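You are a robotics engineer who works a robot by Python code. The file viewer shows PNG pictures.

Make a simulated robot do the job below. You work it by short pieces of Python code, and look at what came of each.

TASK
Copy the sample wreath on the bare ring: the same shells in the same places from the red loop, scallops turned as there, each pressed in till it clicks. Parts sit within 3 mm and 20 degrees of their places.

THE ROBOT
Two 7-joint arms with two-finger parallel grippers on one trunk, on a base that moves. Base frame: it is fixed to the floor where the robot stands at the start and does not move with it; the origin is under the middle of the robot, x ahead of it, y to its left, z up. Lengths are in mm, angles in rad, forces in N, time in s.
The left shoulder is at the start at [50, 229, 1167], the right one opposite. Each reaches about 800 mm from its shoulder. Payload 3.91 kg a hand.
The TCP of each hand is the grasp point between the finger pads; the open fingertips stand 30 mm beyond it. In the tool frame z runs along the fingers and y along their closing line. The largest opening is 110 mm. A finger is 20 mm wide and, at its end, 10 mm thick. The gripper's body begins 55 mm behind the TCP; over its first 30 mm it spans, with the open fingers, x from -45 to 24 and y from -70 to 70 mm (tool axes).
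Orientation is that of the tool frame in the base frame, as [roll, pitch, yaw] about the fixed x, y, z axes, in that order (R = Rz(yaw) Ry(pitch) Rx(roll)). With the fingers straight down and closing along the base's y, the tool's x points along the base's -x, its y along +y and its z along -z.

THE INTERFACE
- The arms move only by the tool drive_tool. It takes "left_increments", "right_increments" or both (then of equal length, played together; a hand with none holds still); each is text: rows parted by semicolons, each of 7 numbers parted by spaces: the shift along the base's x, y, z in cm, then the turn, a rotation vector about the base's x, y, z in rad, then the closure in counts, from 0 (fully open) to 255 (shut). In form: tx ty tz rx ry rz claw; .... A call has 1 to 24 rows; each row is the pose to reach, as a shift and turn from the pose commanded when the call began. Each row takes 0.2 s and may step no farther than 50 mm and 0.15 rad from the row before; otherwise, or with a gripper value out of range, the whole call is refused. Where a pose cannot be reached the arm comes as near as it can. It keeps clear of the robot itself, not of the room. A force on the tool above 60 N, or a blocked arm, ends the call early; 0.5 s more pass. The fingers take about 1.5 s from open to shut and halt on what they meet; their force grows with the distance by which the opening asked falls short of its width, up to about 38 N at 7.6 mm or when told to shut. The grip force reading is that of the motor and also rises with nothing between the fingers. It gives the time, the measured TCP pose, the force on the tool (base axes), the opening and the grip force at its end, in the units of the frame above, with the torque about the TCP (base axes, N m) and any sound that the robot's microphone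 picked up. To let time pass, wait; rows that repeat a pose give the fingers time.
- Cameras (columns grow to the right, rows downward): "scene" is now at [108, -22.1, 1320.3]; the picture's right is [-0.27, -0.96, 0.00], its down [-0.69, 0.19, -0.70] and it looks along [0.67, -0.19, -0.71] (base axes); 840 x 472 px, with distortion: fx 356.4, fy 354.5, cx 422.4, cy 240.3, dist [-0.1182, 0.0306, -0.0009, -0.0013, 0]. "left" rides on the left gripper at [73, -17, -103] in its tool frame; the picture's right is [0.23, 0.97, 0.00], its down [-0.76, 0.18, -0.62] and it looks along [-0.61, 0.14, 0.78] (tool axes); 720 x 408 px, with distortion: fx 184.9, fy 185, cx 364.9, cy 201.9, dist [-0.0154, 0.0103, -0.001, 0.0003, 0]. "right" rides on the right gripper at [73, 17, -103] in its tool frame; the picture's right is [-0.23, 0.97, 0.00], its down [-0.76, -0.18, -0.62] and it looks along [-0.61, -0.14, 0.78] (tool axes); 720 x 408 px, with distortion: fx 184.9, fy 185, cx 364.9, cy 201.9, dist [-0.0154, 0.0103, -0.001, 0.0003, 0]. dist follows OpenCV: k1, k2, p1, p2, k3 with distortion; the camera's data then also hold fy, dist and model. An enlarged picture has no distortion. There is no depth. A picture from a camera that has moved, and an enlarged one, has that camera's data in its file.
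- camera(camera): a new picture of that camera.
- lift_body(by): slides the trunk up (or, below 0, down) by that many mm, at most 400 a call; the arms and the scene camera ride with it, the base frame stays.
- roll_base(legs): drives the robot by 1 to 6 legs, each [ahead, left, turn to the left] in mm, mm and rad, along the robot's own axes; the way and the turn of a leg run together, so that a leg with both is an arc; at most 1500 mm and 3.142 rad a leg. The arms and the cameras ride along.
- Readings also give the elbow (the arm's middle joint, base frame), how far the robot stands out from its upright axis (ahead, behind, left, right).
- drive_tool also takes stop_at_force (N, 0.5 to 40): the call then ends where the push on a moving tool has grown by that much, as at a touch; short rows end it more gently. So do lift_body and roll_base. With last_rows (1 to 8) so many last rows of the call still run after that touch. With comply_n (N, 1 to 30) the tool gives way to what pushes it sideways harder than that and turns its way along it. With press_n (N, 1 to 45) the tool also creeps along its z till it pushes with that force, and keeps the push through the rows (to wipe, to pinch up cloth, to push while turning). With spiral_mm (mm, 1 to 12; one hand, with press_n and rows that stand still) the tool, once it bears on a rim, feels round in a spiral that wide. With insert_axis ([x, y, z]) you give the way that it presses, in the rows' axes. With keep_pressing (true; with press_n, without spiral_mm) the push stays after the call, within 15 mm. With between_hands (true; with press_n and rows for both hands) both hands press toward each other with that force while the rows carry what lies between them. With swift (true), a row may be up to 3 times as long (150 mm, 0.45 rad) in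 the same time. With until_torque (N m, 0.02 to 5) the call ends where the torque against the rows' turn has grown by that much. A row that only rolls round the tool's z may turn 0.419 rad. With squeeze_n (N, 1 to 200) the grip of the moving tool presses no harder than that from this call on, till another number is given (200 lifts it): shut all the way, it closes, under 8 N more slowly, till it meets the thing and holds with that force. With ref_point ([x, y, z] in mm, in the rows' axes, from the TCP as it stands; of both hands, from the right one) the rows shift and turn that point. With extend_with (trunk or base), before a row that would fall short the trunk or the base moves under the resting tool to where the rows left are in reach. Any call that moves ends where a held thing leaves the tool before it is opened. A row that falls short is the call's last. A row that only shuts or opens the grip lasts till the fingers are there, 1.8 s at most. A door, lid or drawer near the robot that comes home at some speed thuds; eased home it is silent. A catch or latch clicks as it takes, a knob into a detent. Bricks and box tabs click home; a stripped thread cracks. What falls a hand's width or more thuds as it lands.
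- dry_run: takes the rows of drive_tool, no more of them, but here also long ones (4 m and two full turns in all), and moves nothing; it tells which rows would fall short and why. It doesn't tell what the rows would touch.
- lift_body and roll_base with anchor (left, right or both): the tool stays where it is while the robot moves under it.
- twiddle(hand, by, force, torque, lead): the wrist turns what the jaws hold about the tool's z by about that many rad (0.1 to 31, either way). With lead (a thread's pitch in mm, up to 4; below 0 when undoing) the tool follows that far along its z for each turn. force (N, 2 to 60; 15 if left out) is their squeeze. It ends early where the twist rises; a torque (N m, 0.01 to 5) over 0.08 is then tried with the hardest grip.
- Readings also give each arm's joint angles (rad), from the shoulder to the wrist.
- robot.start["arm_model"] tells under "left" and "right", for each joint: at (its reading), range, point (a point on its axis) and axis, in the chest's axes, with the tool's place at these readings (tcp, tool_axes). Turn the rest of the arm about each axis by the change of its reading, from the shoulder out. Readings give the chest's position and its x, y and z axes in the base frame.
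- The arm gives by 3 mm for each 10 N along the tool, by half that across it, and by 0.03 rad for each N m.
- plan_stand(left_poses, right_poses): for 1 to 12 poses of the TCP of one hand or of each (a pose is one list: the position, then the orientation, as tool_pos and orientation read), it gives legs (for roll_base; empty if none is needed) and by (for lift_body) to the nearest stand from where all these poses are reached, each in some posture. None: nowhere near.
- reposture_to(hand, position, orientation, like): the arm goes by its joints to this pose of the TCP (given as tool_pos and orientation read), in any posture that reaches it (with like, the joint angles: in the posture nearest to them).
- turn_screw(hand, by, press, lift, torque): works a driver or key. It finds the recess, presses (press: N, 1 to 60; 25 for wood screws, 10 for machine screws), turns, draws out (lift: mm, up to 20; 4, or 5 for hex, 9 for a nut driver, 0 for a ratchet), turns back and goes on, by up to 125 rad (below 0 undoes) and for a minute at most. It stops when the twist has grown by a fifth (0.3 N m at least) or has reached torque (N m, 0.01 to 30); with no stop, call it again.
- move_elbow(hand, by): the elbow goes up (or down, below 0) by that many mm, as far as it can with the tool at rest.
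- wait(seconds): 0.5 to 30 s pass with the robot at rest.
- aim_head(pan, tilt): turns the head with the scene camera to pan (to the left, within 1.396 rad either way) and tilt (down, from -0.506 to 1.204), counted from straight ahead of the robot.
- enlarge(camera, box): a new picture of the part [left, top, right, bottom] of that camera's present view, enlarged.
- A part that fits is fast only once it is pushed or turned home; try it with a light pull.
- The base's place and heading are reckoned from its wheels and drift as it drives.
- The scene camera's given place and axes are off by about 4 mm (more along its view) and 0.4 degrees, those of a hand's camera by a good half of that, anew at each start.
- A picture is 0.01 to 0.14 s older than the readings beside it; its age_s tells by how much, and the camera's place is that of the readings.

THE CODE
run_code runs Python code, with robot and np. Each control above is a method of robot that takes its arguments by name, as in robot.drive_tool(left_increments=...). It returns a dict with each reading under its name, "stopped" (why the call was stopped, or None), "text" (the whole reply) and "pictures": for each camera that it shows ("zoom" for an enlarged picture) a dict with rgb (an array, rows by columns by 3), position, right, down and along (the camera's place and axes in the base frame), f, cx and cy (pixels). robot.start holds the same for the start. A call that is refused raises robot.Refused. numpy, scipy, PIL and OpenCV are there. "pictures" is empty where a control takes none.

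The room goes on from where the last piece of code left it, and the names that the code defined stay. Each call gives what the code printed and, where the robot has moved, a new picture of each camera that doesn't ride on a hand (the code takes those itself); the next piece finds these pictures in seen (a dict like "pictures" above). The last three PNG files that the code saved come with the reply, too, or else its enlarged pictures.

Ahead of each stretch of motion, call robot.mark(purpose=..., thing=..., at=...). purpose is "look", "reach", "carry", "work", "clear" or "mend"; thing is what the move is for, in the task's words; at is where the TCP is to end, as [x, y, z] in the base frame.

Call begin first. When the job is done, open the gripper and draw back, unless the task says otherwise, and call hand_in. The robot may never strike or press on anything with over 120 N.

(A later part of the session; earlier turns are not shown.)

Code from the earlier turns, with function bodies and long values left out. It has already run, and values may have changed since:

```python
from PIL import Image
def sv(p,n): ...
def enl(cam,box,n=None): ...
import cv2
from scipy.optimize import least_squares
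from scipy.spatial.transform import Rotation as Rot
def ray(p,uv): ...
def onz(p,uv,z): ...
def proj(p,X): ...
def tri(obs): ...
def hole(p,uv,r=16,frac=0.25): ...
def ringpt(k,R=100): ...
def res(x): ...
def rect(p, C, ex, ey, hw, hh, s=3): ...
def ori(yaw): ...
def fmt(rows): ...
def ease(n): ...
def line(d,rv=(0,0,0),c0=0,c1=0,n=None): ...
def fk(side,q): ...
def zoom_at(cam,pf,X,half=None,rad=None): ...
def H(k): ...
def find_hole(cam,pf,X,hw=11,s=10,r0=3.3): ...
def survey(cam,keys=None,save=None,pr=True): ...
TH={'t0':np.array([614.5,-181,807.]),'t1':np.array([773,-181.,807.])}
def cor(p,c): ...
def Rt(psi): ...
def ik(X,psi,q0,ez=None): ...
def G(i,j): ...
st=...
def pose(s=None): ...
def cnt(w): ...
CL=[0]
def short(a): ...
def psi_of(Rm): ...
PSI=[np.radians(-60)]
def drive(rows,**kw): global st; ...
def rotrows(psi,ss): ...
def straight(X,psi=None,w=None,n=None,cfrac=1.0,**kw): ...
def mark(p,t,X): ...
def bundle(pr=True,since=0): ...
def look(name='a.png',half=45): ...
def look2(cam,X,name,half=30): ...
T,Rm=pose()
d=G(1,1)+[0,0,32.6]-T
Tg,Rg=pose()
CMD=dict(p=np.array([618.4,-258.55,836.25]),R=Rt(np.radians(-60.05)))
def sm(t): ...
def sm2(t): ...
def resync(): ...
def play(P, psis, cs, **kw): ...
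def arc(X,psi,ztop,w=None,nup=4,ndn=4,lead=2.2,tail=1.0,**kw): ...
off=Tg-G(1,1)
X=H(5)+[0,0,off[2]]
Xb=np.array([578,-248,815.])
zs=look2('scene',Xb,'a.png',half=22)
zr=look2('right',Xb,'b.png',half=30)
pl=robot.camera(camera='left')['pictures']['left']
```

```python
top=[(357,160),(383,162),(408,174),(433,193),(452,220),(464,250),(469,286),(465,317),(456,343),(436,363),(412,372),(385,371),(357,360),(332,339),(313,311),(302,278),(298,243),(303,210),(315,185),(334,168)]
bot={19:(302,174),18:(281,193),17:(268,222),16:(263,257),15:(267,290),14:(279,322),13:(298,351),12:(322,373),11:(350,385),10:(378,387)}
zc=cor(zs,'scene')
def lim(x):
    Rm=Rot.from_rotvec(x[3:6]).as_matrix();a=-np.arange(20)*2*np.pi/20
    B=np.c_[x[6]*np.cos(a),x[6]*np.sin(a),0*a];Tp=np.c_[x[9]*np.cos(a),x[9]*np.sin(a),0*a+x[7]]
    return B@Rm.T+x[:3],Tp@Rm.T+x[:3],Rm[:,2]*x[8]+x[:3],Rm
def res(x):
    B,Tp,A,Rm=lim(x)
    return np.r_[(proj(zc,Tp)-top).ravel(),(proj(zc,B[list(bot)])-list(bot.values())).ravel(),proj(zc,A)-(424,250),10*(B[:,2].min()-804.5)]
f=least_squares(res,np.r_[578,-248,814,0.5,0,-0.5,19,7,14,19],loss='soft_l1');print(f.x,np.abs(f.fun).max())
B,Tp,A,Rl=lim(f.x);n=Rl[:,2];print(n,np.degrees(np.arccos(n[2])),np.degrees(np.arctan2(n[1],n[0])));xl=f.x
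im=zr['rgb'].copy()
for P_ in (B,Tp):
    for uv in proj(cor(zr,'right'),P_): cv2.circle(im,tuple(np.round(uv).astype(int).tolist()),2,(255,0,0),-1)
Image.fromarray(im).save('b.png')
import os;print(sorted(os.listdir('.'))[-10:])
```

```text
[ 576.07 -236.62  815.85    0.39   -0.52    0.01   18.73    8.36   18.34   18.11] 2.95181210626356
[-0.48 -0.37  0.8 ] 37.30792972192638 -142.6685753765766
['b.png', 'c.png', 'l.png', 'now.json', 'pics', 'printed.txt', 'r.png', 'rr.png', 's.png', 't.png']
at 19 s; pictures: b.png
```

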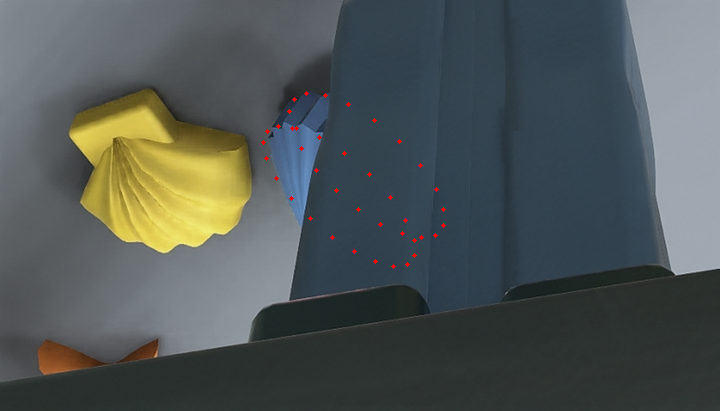

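```python
def playR(P,Rs_,cs,check=True,**kw):
    rows=[np.r_[(np.array(p)-CMD['p'])/10,Rot.from_matrix(Rw@CMD['R'].T).as_rotvec(),c] for p,Rw,c in zip(P,Rs_,cs)]
    if check:
        t=robot.dry_run(right_increments=fmt(rows))['text']
        if 'every row is in reach' not in t: raise RuntimeError(t)
    a=drive(rows,**kw)
    if a['stopped'] or 'press_n' in kw or 'comply_n' in kw: resync()
    else: CMD.update(p=np.array(P[-1],float),R=Rs_[-1])
    print('   meas-cmd',pose()[0]-CMD['p'],Rot.from_matrix(pose()[1]@CMD['R'].T).as_rotvec()*1000)
    return a
def slerp(R0,R1,ss):
    v=Rot.from_matrix(R1@R0.T).as_rotvec();return [Rot.from_rotvec(v*s).as_matrix()@R0 for s in ss]
def Rtilt(n):
    az=np.arctan2(n[1],n[0]);ax=np.cross([0,0,1],n);ax/=np.linalg.norm(ax)
    return Rot.from_rotvec(ax*np.arccos(n[2])).as_matrix()@Rt(az)
R1=Rtilt(n);print(R1)
Xg=xl[:3]+n*30;Xp=Xg+n*38
ss=ease(16)
P=CMD['p']+np.outer(ss,Xp-CMD['p']);P[:,2]+=10*np.sin(np.pi*ss)
mark('mend','blue shell',Xg)
playR(P,slerp(CMD['R'],R1,ss),255+(cnt(52)-255)*np.clip(np.arange(1,17)/5,0,1))
zr=look2('right',xl[:3]+n*8,'a.png',half=30);zs=look2('scene',xl[:3]+n*8,'b.png',half=25)
im=zr['rgb'].copy()
for P_ in (B,Tp):
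    for i,uv in enumerate(proj(cor(zr,'right'),P_)): cv2.circle(im,tuple(np.round(uv).astype(int).tolist()),2,(255,0,0) if i else (0,255,0),-1)
Image.fromarray(im).resize((1440,822),Image.BICUBIC).save('a.png')
```

```text
[[ 0.63  0.61  0.48]
 [ 0.48 -0.8   0.37]
 [ 0.61  0.   -0.8 ]]
t 23.0 pos [543.4, -259.9, 869.9] ori [-3.139, -0.652, 0.654] F [-0.4, -0.6, -0.5] M [0.0, -0.03, -0.04] w 52.8 gf 0.2 q [0.737, 1.904, -1.58, 2.363, -2.733, 0.271, 0.915] el 1230.5
   >> right joints allow a turn about the tool's z of: [3.316, -4.014]
   meas-cmd [ 0.1   1.71 -0.04] [2.16 0.57 4.02]
at 23 s; pictures: scene, b.png, a.png
```

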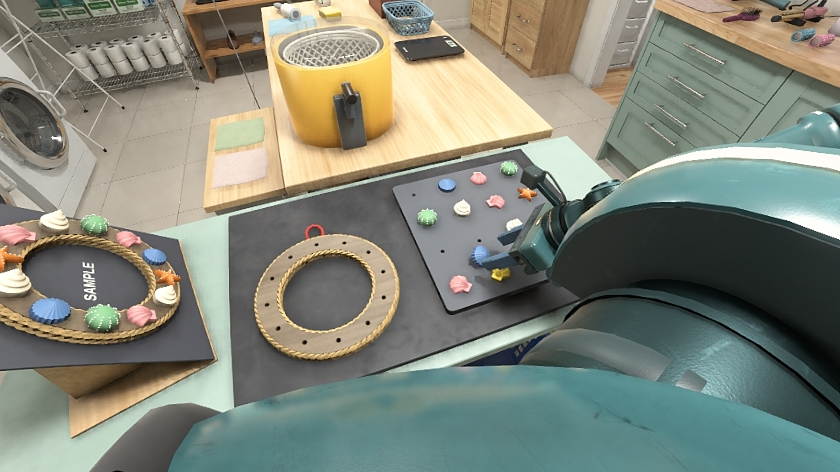

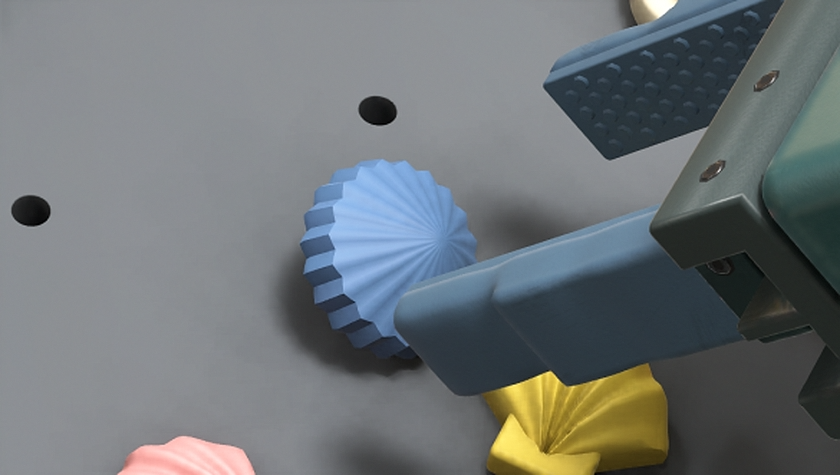

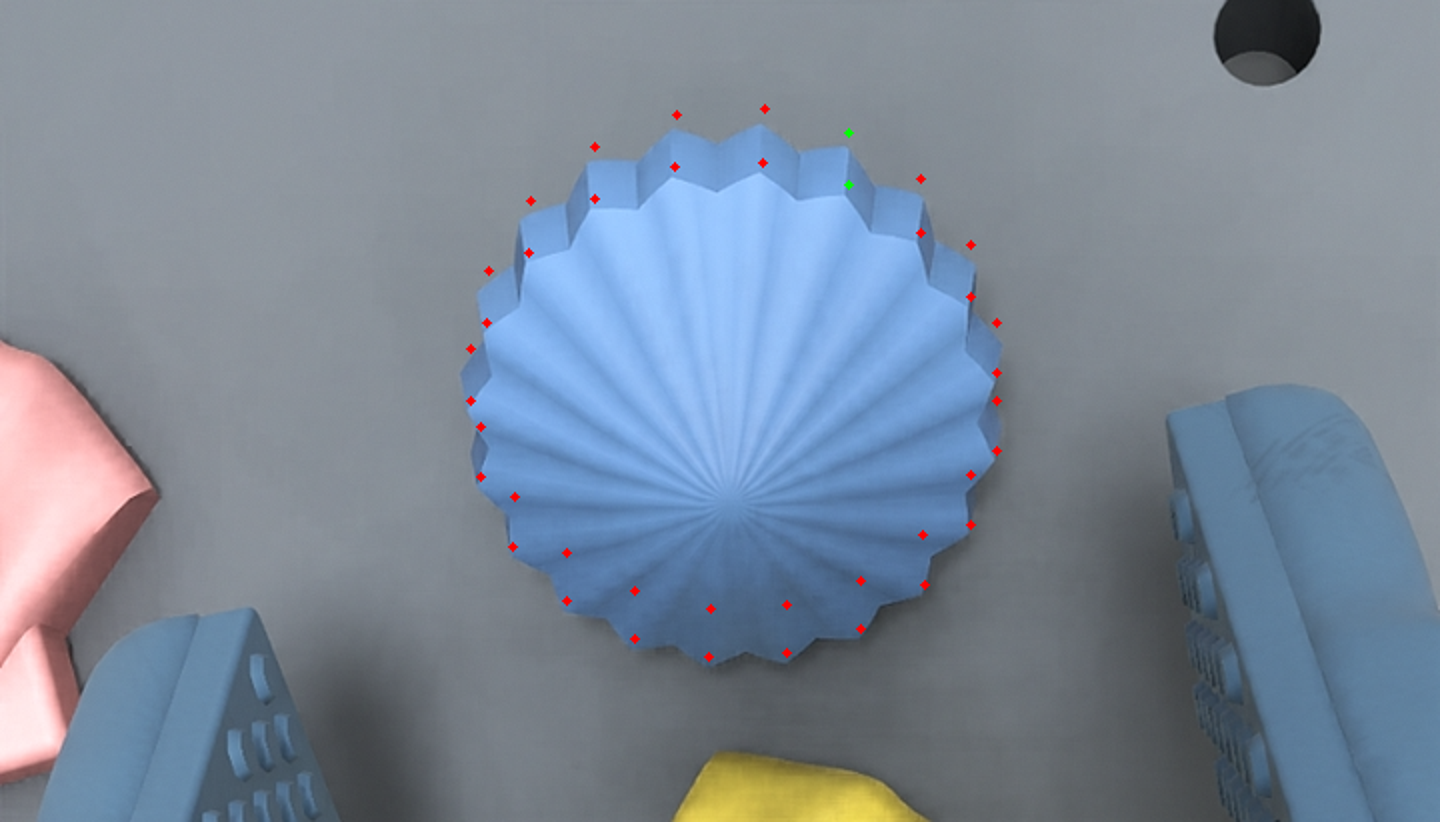

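```python
top2=(np.array([(847,195),(920,240),(968,305),(996,380),(996,460),(969,535),(923,594),(860,639),(786,663),(708,666),(633,648),(566,611),(513,555),(481,487),(471,411),(486,333),(529,263),(593,209),(673,176),(760,172)])-.5)/2
bot2={0:(848,147),1:(922,193),2:(975,263),3:(1003,343),14:(461,373),15:(477,292),16:(522,218),17:(590,160),18:(673,128),19:(762,124)}
zc2=cor(zr,'right')
def res(x):
    B,Tp,A,Rm=lim(x);o=x[10:13]
    return np.r_[(proj(zc,Tp+o)-top).ravel(),(proj(zc,B[list(bot)]+o)-list(bot.values())).ravel(),proj(zc,A+o)-(424,250),2*(B[:,2].min()-804.5),
      (proj(zc2,Tp)-top2).ravel(),(proj(zc2,B[list(bot2)])-(np.array(list(bot2.values()))-.5)/2).ravel(),proj(zc2,A)-(365,251.5),o*2]
f=least_squares(res,np.r_[xl,0,0,0],loss='soft_l1');print(f.x,np.abs(f.fun).max())
B,Tp,A,Rl=lim(f.x);n=Rl[:,2];print(n,np.degrees(np.arccos(n[2])),np.degrees(np.arctan2(n[1],n[0])),B[:,2].min());xl=f.x[:10]
T,Rm=pose();print('in tool',Rm.T@(xl[:3]-T),Rm.T@n)
TH['g11']=G(1,1)
for k,h in survey('right',keys=list(TH)).items(): print(k,onz(cor(h['p'],'right'),h['uv'],TH[k][2])-TH[k])
```

```text
[ 575.03 -237.08  815.93    0.39   -0.51    0.01   19.      7.53   17.79   18.13    0.77    0.12    0.3 ] 4.823161726553735
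[-0.48 -0.36  0.8 ] 36.789483031093745 -142.5691769521114 804.5524363991215
in tool [-1.76  1.3  66.55] [ 0.01 -0.   -1.  ]
right t0 [ 616.84 -183.33  804.28] 3.8 1.0
right g11 [ 616.49 -258.44  804.28] 3.8 1.0
t0 [-1.01  0.37  0.  ]
g11 [-1.17  0.36  0.  ]
at 23 s; pictures: 286_zoom.png, 287_zoom.png
```

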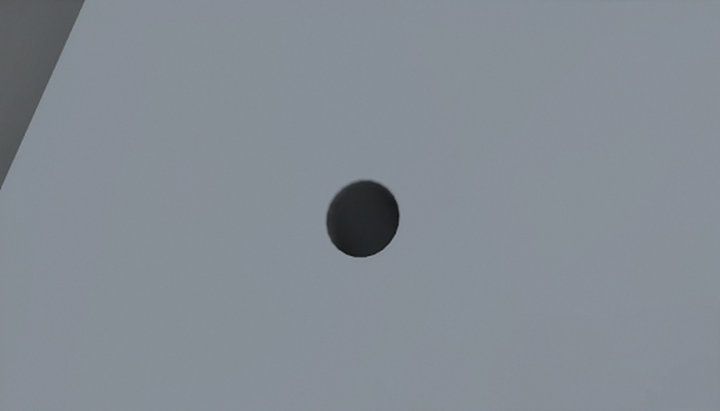

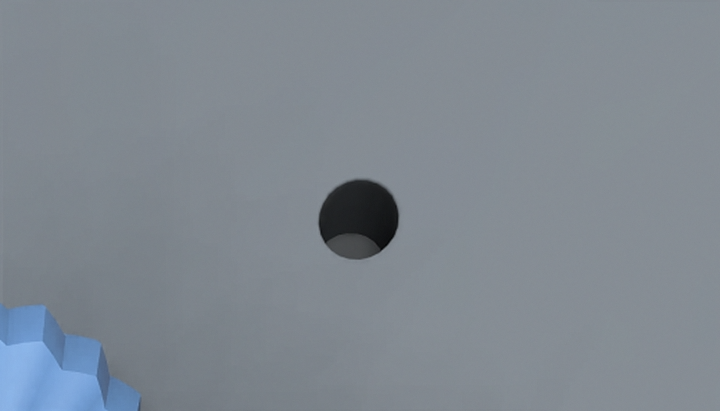

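```python
R1=Rtilt(n);Xg=xl[:3]+n*29.8
ss=np.r_[ease(5),1]
P=CMD['p']+np.outer(ss,Xg-CMD['p'])
playR(P,slerp(CMD['R'],R1,ss),[CL[0]]*6)
T,Rm=pose();print('in tool',Rm.T@(xl[:3]-T),Rm.T@n)
z0=look('a.png')
if np.abs(Rm.T@(xl[:3]-T)-[0,0,30]).max()<1.3 and np.linalg.norm(st['right_wrist_force'])<2:
    playR([CMD['p']],[CMD['R']],[255],squeeze_n=15)
    z1=look('b.png');look2('scene',xl[:3],'c.png',half=25)
```

```text
t 24.4 pos [562.6, -247.6, 840.5] ori [3.139, -0.643, 0.659] F [-0.4, 0.1, -0.1] M [0.01, -0.02, 0.0] w 52.8 gf 0.0 q [0.873, 1.763, -1.705, 2.281, -2.744, 0.342, 0.909] el 1191.1
   >> right joints allow a turn about the tool's z of: [2.793, -4.014]
   meas-cmd [1.74 0.33 0.71] [-1.09 -1.98  4.16]
in tool [-1.71 -0.78 29.42] [ 0. -0. -1.]
at 24 s; pictures: scene, a.png
```

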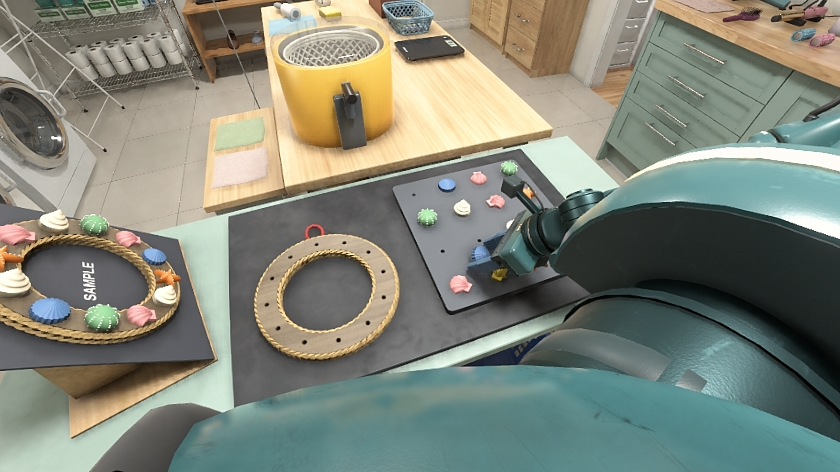

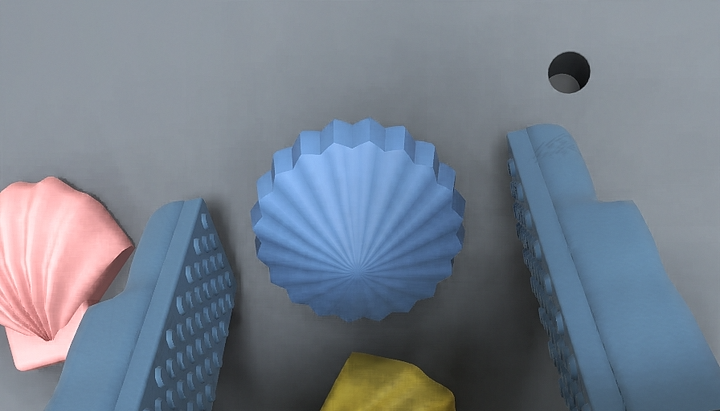

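```python
Xc=CMD['p']+Rm@np.array([-1.2,0,0])
playR([Xc,Xc],[CMD['R']]*2,[CL[0],255],squeeze_n=15)
T,Rm=pose();print('in tool',Rm.T@(xl[:3]-T),Rm.T@n)
z1=look('b.png');look2('scene',xl[:3],'c.png',half=25);
```

```text
t 26.1 pos [560.6, -250.0, 839.8] ori [3.139, -0.643, 0.659] F [0.0, 0.3, -0.1] M [0.01, -0.01, -0.03] w 35.6 gf 14.4 q [0.876, 1.766, -1.716, 2.281, -2.759, 0.337, 0.92] el 1188.7
   >> right joints allow a turn about the tool's z of: [2.793, -4.014]
   meas-cmd [ 0.5  -1.48  0.73] [-1.09 -1.98  4.16]
in tool [ 1.15 -1.46 30.68] [ 0. -0. -1.]
at 26 s; pictures: scene, b.png, c.png
```

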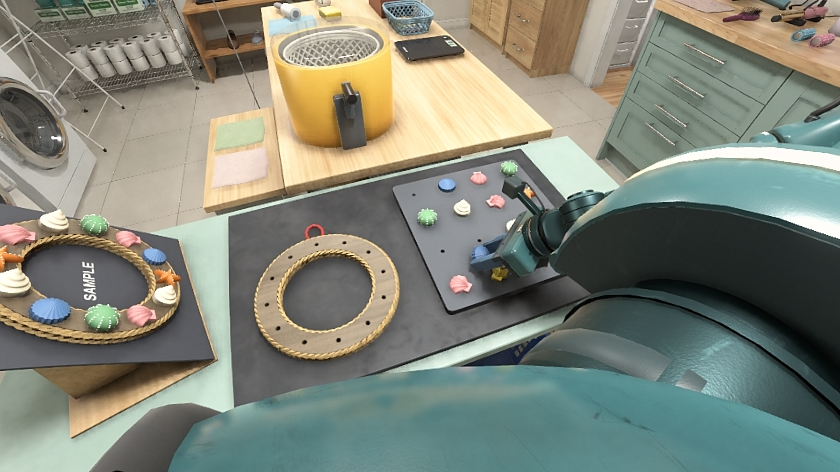

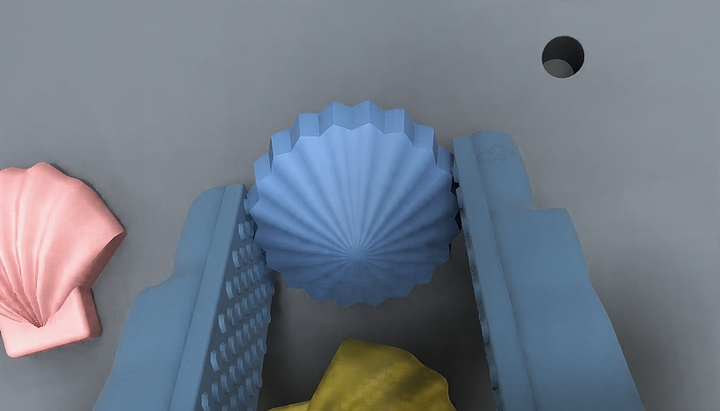

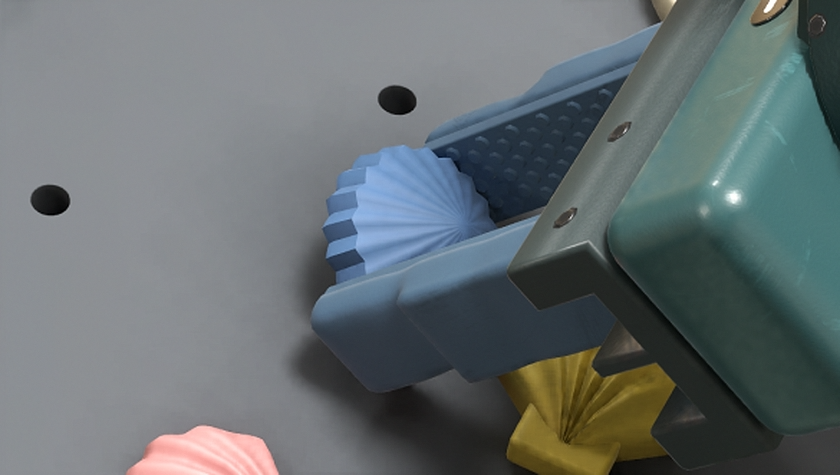

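```python
BOX=[318,140,418,197]
def inhand(n=None): return enl('right',BOX,n)
h0=inhand()
ss=ease(5)
mark('carry','blue shell',H(5)+[0,0,30.7])
playR(CMD['p']+np.outer(ss,[0,0,22]),[CMD['R']]*5,[255]*5)
h1=inhand()
Image.fromarray(np.vstack([h0['rgb'],h1['rgb']])).save('a.png')
look2('scene',xl[:3]+[0,0,22],'c.png',half=25);
```

```text
t 27.4 pos [559.3, -249.0, 861.2] ori [3.137, -0.643, 0.659] F [-0.6, -0.6, 0.3] M [-0.02, 0.03, -0.02] w 35.6 gf 14.2 q [0.827, 1.82, -1.614, 2.327, -2.616, 0.346, 0.81] el 1205.7
   >> right joints allow a turn about the tool's z of: [2.967, -4.014]
   meas-cmd [-0.8  -0.48  0.13] [-2.36 -2.96  2.96]
at 27 s; pictures: scene, a.png, c.png
```

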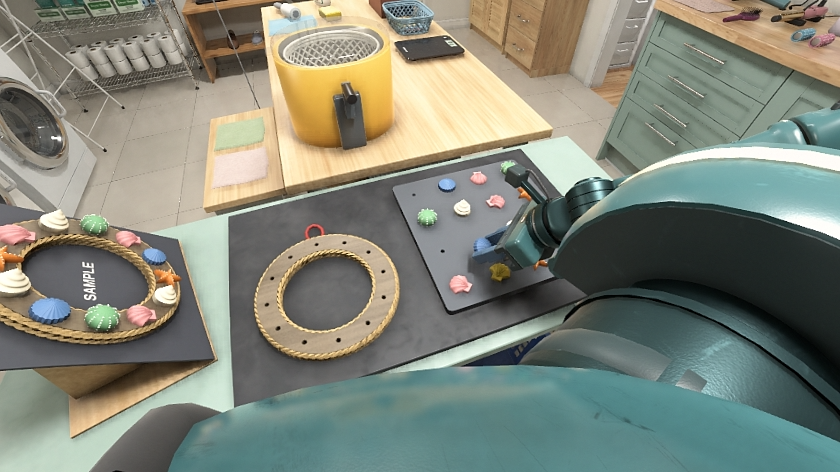

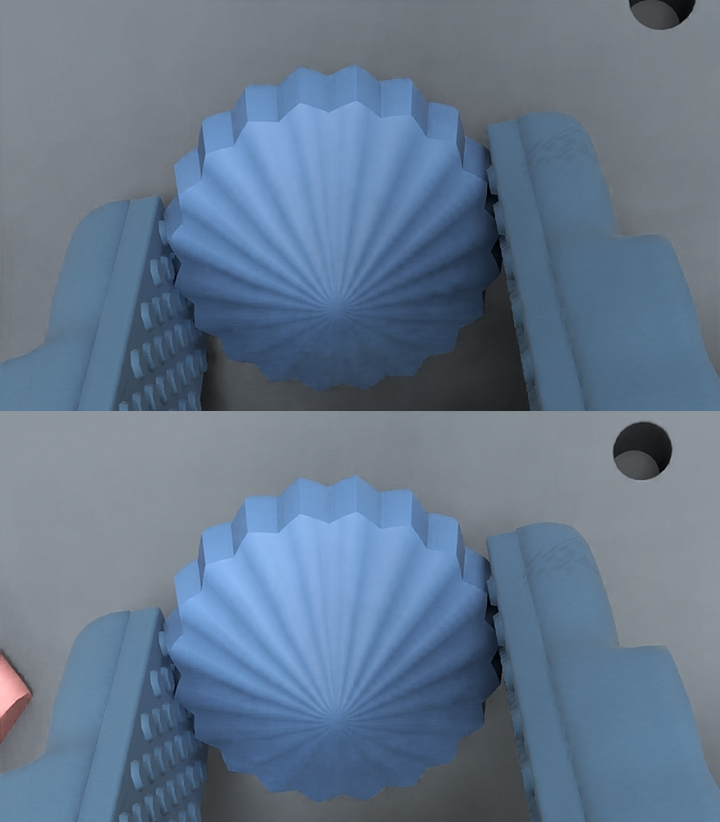

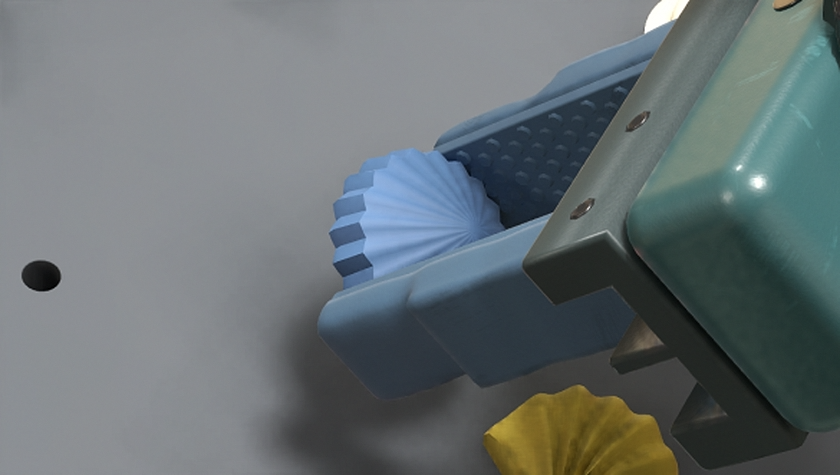

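```python
Xh=H(5)+[0,0,30.7+22]
N=18;i=np.arange(1,N+1)
s=sm2(i/(N-1))
P=CMD['p']+np.outer(s,Xh-CMD['p']);P[:,2]=CMD['p'][2]+(890-CMD['p'][2])*sm(i/4)+(Xh[2]-890)*sm((i-(N-5))/5)
playR(np.vstack([P,P[-1]]),slerp(CMD['R'],Rt(np.radians(-60)),np.r_[s,1]),[255]*(N+1))
PSI[0]=np.radians(-60)
h2=inhand()
Image.fromarray(np.vstack([h1['rgb'],h2['rgb']])).save('a.png')
print(list(survey('right')));bundle()
zl=look2('left',CMD['p']-[0,0,35],'b.png');zs=look2('scene',CMD['p']-[0,0,35],'c.png');
```

```text
t 31.5 pos [520.5, -16.2, 862.1] ori [3.137, 0.0, 2.091] F [0.0, 0.7, -0.3] M [0.02, -0.01, -0.03] w 35.6 gf 14.2 q [0.984, 0.738, -1.337, 2.152, -2.025, 1.653, -0.443] el 1036.3
   >> right joints allow a turn about the tool's z of: [3.665, -2.618]
   meas-cmd [-0.82  1.94 -0.41] [ 2.29 -3.98 -3.4 ]
right 4 [556.86 -55.16 808.81] 3.28 1.0
right 6 [507.07  31.74 808.81] 3.29 1.0
right 7 [520.69  81.9  808.81] 3.31 1.0
right 10 [658.09 118.28 808.81] 3.31 1.0
right 11 [694.75  81.39 808.81] 3.28 0.94
[4, 6, 7, 10, 11]
rms 0.041 ring [607.48  32.19 809.44  -0.   100.03] -0.0 sd [0.32 0.22 0.63 0.   0.03 0.65]
{'t0': array([ 617.69, -183.04,  803.85]), 't1': array([ 777.83, -183.03,  803.85]), 'g11': array([ 617.56, -258.17,  803.85])}
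{'scene': array([ 1.35, -1.81, -4.24, -0.05,  0.62, -4.72]), 'left': array([-1.43,  0.5 ,  2.4 ,  1.03, -0.06, -3.28]), 'right': array([ 0.21, -0.96,  0.22, -1.1 ,  0.74, -3.1 ])} sd right [0.3  0.4  0.56 0.93 0.96 0.95]
last views [[-0.73  0.29  0.05 -0.95 -1.08 -1.23]
 [ 0.09 -0.09 -0.04  0.35  0.27  0.2 ]
 [ 0.36  0.06  0.14 -0.5   0.26 -0.07]]
at 32 s; pictures: scene, a.png, b.png, c.png
```

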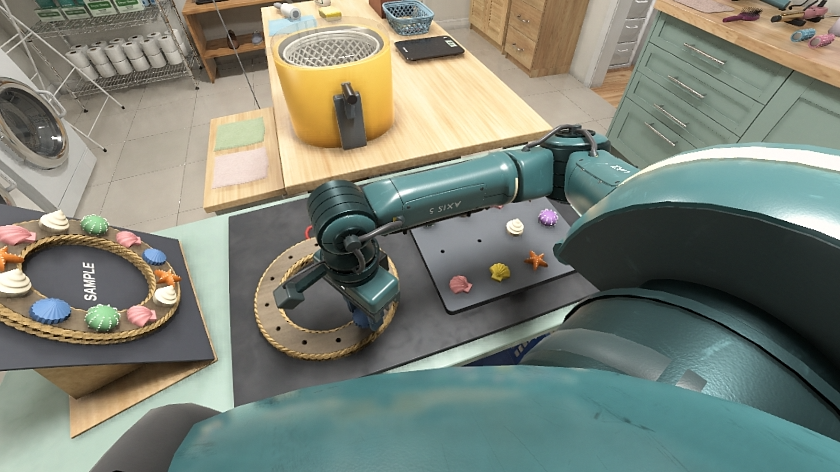

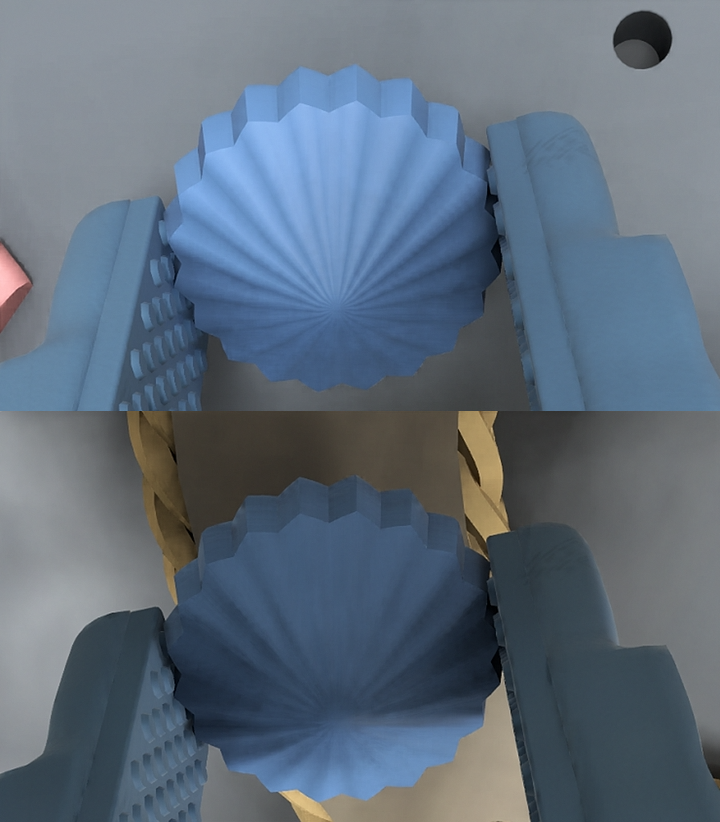

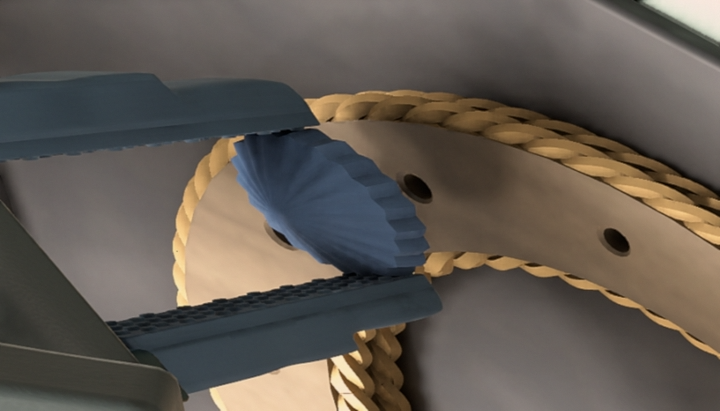

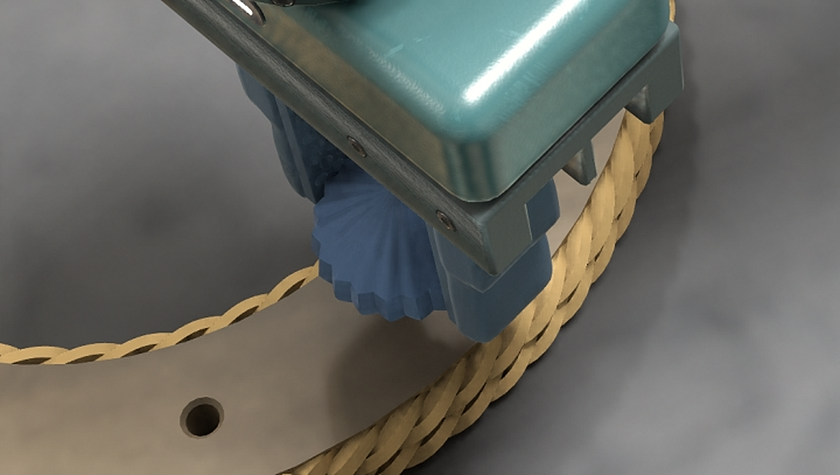

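```python
def toolcam(p):
    # corrected hand camera expressed in the tool frame
    T,Rm=pose();q=cor(p,'right')
    q['position']=Rm.T@(q['position']-T)
    for k in('right','down','along'): q[k]=Rm.T@q[k]
    return q
tc=toolcam(h2);print({k:v for k,v in tc.items() if k!='rgb'})
def intool(uv,z): return onz(tc,uv,z)
tp={0:(359,101),1:(413,115),2:(460,146),19:(303,106),18:(248,127),17:(203,165),6:(456,346),7:(416,376),8:(368,390),9:(319,391),10:(270,382),11:(228,360),12:(195,328)}
bt={0:(357,64),1:(411,78),2:(457,105),19:(301,66),18:(246,86),17:(203,121)}
for zb in (29.5,30.7,32):
    pts=np.array([intool(v,zb-7.5) for v in tp.values()])[:,:2]
    f=least_squares(lambda x:np.linalg.norm(pts-x[:2],axis=1)-x[2],[0,0,18]);print(zb,f.x,np.abs(f.fun).max(),'apex',intool((336,310),zb-17.8))
def local(cam='right',keys=None):
    o=survey(cam,keys=keys,pr=False);E={}
    for k,h in o.items():
        X=TH[k] if k in TH else H(k)-[0,0,1]
        E[k]=(onz(cor(h['p'],cam),h['uv'],X[2])-X)[:2]
    print(cam,'hole errors',E);return E
E=local(keys=[4,6,7])
```

```text
{'position': array([  72.97,   16.84, -103.15]), 'right': array([-0.22,  0.97,  0.  ]), 'down': array([-0.76, -0.17, -0.62]), 'along': array([-0.61, -0.14,  0.78]), 'f': 1329.3, 'cx': 337.7, 'cy': 445.8, 'age_s': 0.023}
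29.5 [ 0.78 -0.22 18.07] 0.3655735979833352 apex [ 0.86 -0.25 11.7 ]
30.7 [ 0.09 -0.38 18.24] 0.36907860006607507 apex [ 0.1  -0.42 12.9 ]
32 [-0.66 -0.56 18.43] 0.3728759995651565 apex [-0.71 -0.62 14.2 ]
right hole errors {4: array([-0.52,  0.04]), 6: array([-0.46,  0.04])}
at 32 s; pictures: 330_zoom.png, 331_zoom.png, 332_zoom.png
```

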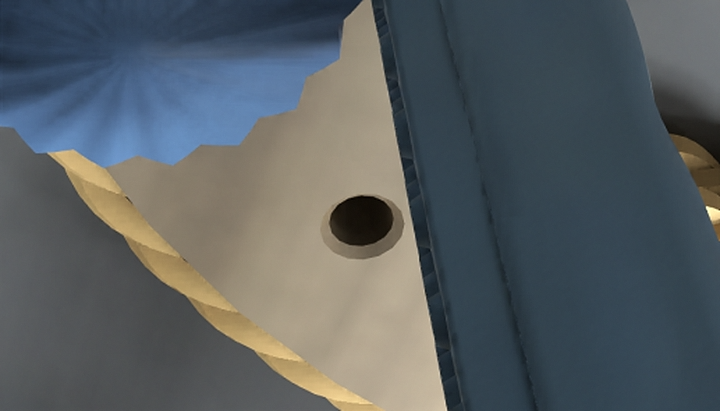

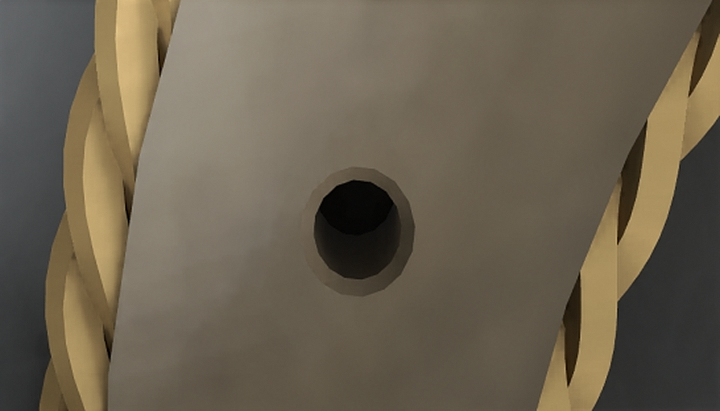

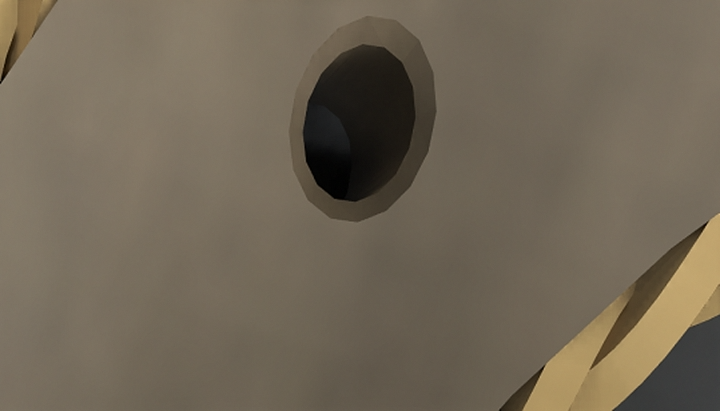

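```python
def lin(X,n=3,c=None,hold=0,R=None,**kw):
    ss=np.r_[ease(n),np.ones(hold)];c=CL[0] if c is None else c
    return playR(CMD['p']+np.outer(ss,np.array(X)-CMD['p']),slerp(CMD['R'],CMD['R'] if R is None else R,ss),[c]*len(ss),check=False,**kw)
peg=np.array([0.4,-0.3,30.2+12.3])
hx=H(5)+[-0.4,0,0]
X=hx-CMD['R']@peg+[0,0,2.5]
lin(X,3)
T,Rm=pose();print('peg-hole',T+Rm@peg-H(5));E=local(keys=[4,6])
inhand('a.png');
```

```text
t 32.5 pos [522.4, -18.2, 854.0] ori [3.139, -0.001, 2.089] F [0.5, 0.1, 0.2] M [0.01, 0.0, 0.0] w 35.6 gf 14.5 q [0.97, 0.738, -1.347, 2.14, -2.046, 1.635, -0.45] el 1032.3
   >> right joints allow a turn about the tool's z of: [3.665, -2.618]
   meas-cmd [ 1.5  -0.18 -0.44] [ 2.16 -1.75 -5.4 ]
peg-hole [ 1.17 -0.09  2.06]
right hole errors {4: array([ 0.79, -0.48]), 6: array([ 0.83, -0.6 ])}
at 33 s; pictures: scene, a.png
```

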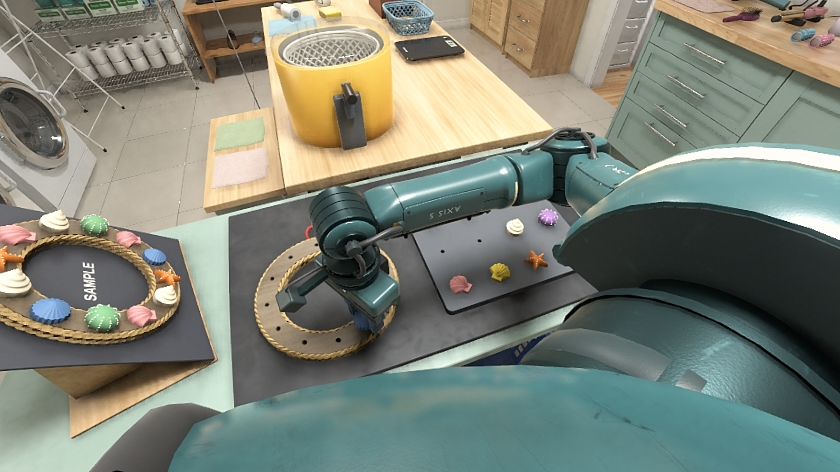

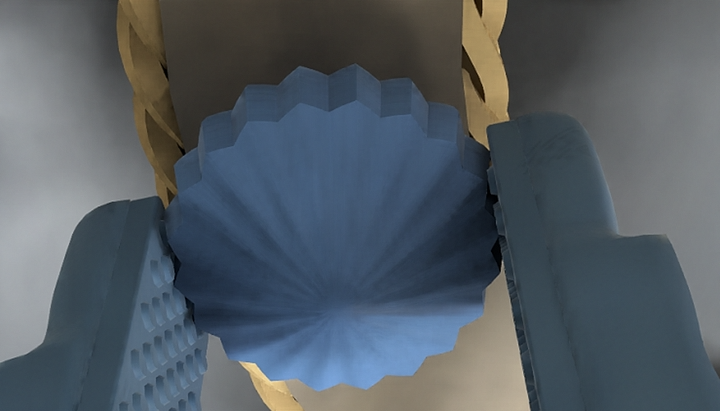

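```python
X=CMD['p']+[-0.3,-0.3,-14]
mark('work','blue shell',X)
P=[CMD['p']+[-0.3,-0.3,-dz] for dz in (1.5,3,5,7,9,11,12.5,14)]
playR(P,[CMD['R']]*len(P),[255]*len(P),check=False,stop_at_force=4)
T,Rm=pose();print('peg-hole',T+Rm@peg-H(5));E=local(keys=[4,6])
inhand('a.png');look2('scene',H(5),'c.png');
```

```text
t 34.3 pos [521.8, -18.4, 842.5] ori [3.137, -0.001, 2.092] F [1.4, -1.0, 3.3] M [0.02, -0.05, 0.03] w 35.6 gf 14.3 q [0.949, 0.738, -1.365, 2.124, -2.075, 1.609, -0.459] el 1031.4
   >> right joints allow a turn about the tool's z of: [3.665, -2.618]
   >> heard: snap
   meas-cmd [ 1.2  -0.08  2.06] [ 3.16 -3.48 -2.4 ]
peg-hole [ 0.64 -0.25 -9.44]
right hole errors {4: array([-1.1 ,  0.82]), 6: array([-0.61,  0.46])}
at 34 s; pictures: scene, a.png, c.png
```

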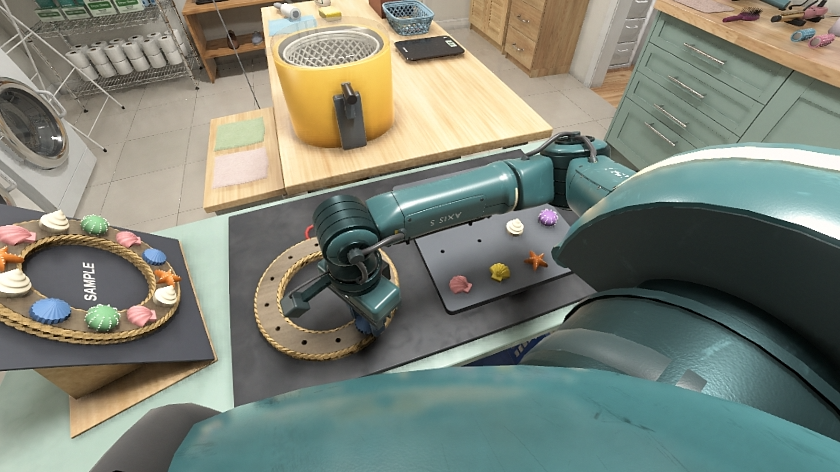

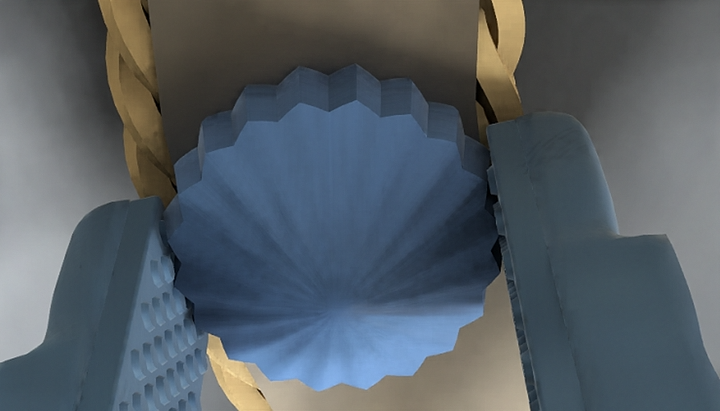

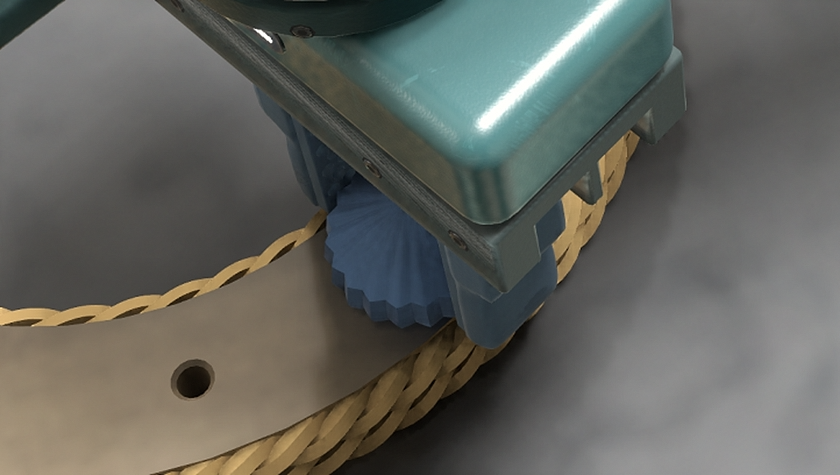

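```python
P=[CMD['p']+[0,0,-dz] for dz in (1.5,3,4,4)]
playR(P,[CMD['R']]*len(P),[255]*len(P),check=False,stop_at_force=14)
T,Rm=pose();print('peg-hole',T+Rm@peg-H(5));E=local(keys=[4,6,7,10])
inhand('a.png');zs=look2('scene',H(5),'c.png');zl=look2('left',H(5),'b.png')
```

```text
t 35.9 pos [521.8, -18.3, 842.9] ori [3.137, -0.001, 2.092] F [0.8, -0.7, 2.0] M [0.02, -0.01, 0.0] w 35.7 gf 14.4 q [0.949, 0.74, -1.363, 2.124, -2.075, 1.611, -0.459] el 1031.4
   >> right joints allow a turn about the tool's z of: [3.665, -2.618]
   >> heard: pop
   >> stopped in row 4 (right hand): the force on the tool changed by as much as was asked; the commanded pose now lies on the row's line, as far along as the tool got
   meas-cmd [0. 0. 0.] [0. 0. 0.]
peg-hole [ 0.64 -0.15 -9.04]
right hole errors {4: array([-1.02,  0.77]), 6: array([-0.52,  0.44])}
at 36 s; pictures: scene, a.png, c.png, b.png
```

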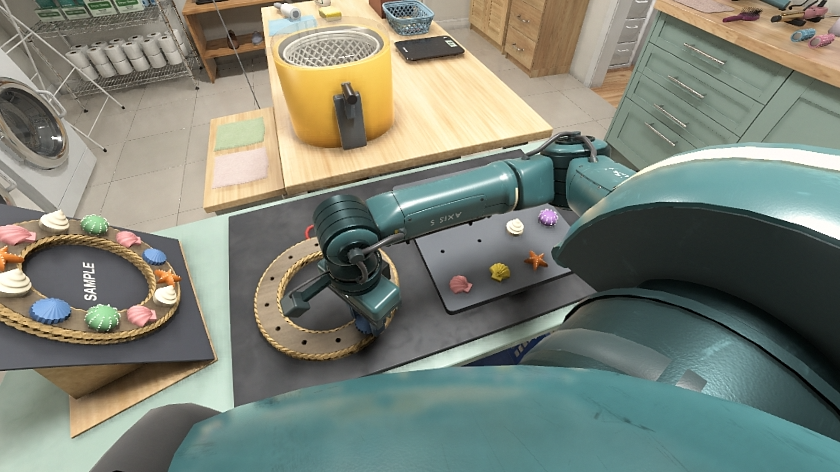

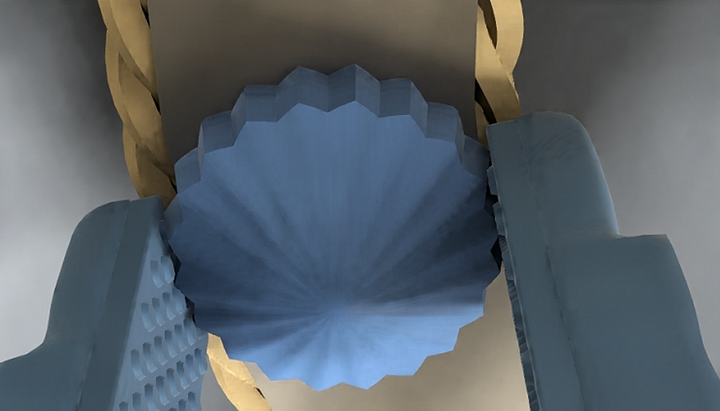

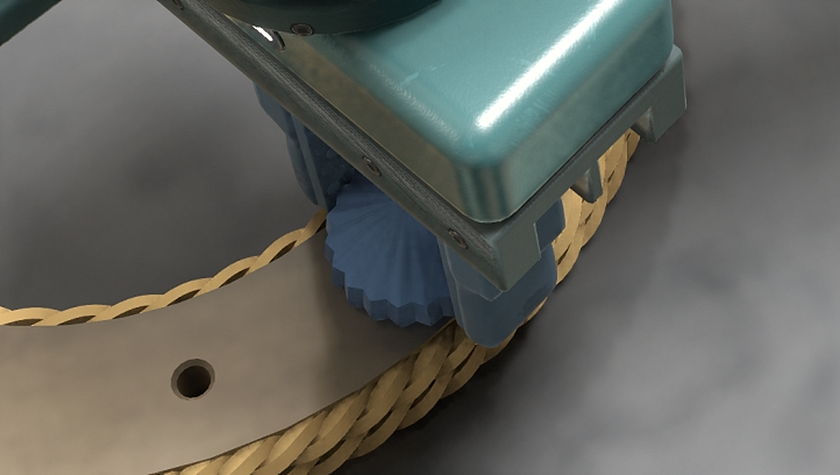

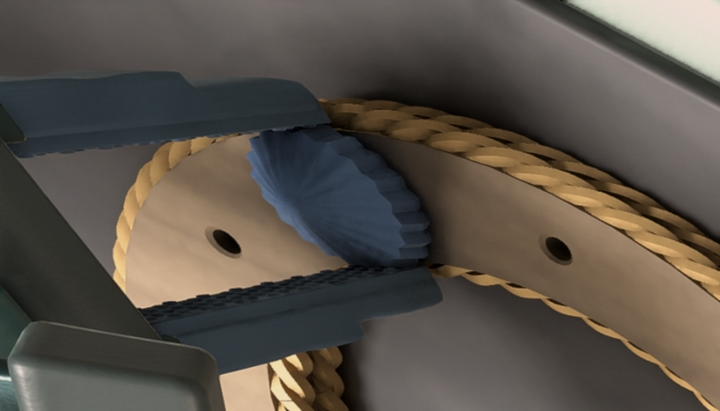

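```python
print(st['text'])
def enh(im,box,k=3):
    l,t,r,b=box;c=im[t:b,l:r].astype(np.float32)
    lab=cv2.cvtColor(c.astype(np.uint8),cv2.COLOR_RGB2LAB);lab[...,0]=cv2.createCLAHE(4,(3,3)).apply(lab[...,0])
    return cv2.resize(cv2.cvtColor(lab,cv2.COLOR_LAB2RGB),None,fx=k,fy=k,interpolation=cv2.INTER_CUBIC)
local('scene',[4,6,7,8]);local('left',[4,6,7,8])
b0=intool(bt[0],30.2)-[0.4,-0.3,30.2];T,Rm=pose();a0=np.arctan2(*(Rm@b0)[[1,0]])
aa=a0+np.arange(20)*np.pi/10;U=np.c_[np.cos(aa),np.sin(aa),0*aa]
for z_,cam,box,nm in((zs,'scene',(290,160,530,360),'a.png'),(zl,'left',(210,100,470,300),'b.png')):
    im=enh(z_['rgb'],box,4)
    for gap,col in((0,(255,0,0)),(3,(0,255,0))):
        C=H(5)+[0,0,gap]
        for uv in proj(cor(z_,cam),np.vstack([C+19*U,C+[0,0,17.8]])):
            cv2.circle(im,tuple(np.round((uv-box[:2]+.5)*4).astype(int).tolist()),3,col,-1)
    Image.fromarray(im).save(nm)
```

```text
time_s: 35.9
left_tool_pos: [295.3, 389.3, 1129.8]
left_orientation: [3.141, 0.003, -2.836]
left_wrist_force: [-0.9, -0.8, 0.4]
left_moment: [0.01, -0.03, 0.02]
left_grip_width: 110.2
left_finger_force: 0.0
left_joint angles: [1.855, 1.497, -1.187, 2.37, -1.044, 2.0, -2.147]
left_elbow: [76.7, 548.6, 1186.0]
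right_tool_pos: [521.8, -18.3, 842.9]
right_orientation: [3.137, -0.001, 2.092]
right_wrist_force: [0.8, -0.7, 2.0]
right_moment: [0.02, -0.01, 0.0]
right_grip_width: 35.7
right_finger_force: 14.4
right_joint angles: [0.949, 0.74, -1.363, 2.124, -2.075, 1.611, -0.459]
right_elbow: [522.4, -317.3, 1031.4]
right joints allow a turn about the tool's z of: [3.665, -2.618]
trunk travel left (down, up): [-387.0, 116.0]
robot x, y, heading: [155.5, 13.0, 0.31]
stands out: [399.0, 295.0, 600.0, 487.0]
chest position: [155.3, 8.5, 1167.2]
chest axes: [[0.9531, 0.3026, 0.0001], [-0.3026, 0.9531, 0.0], [-0.0001, 0.0, 1.0]]
head pan, tilt: [-0.66, 0.88]
heard: pop
stops so far: 1
stopped in row 4 (right hand): the force on the tool changed by as much as was asked; the commanded pose now lies on the row's line, as far along as the tool got
scene hole errors {6: array([-0.13,  0.54]), 7: array([0.  , 0.44]), 8: array([0.13, 0.34])}
left hole errors {6: array([-0.46,  0.59]), 7: array([-0.18,  0.52]), 8: array([-0.14,  0.39])}
at 36 s; pictures: a.png, b.png
```

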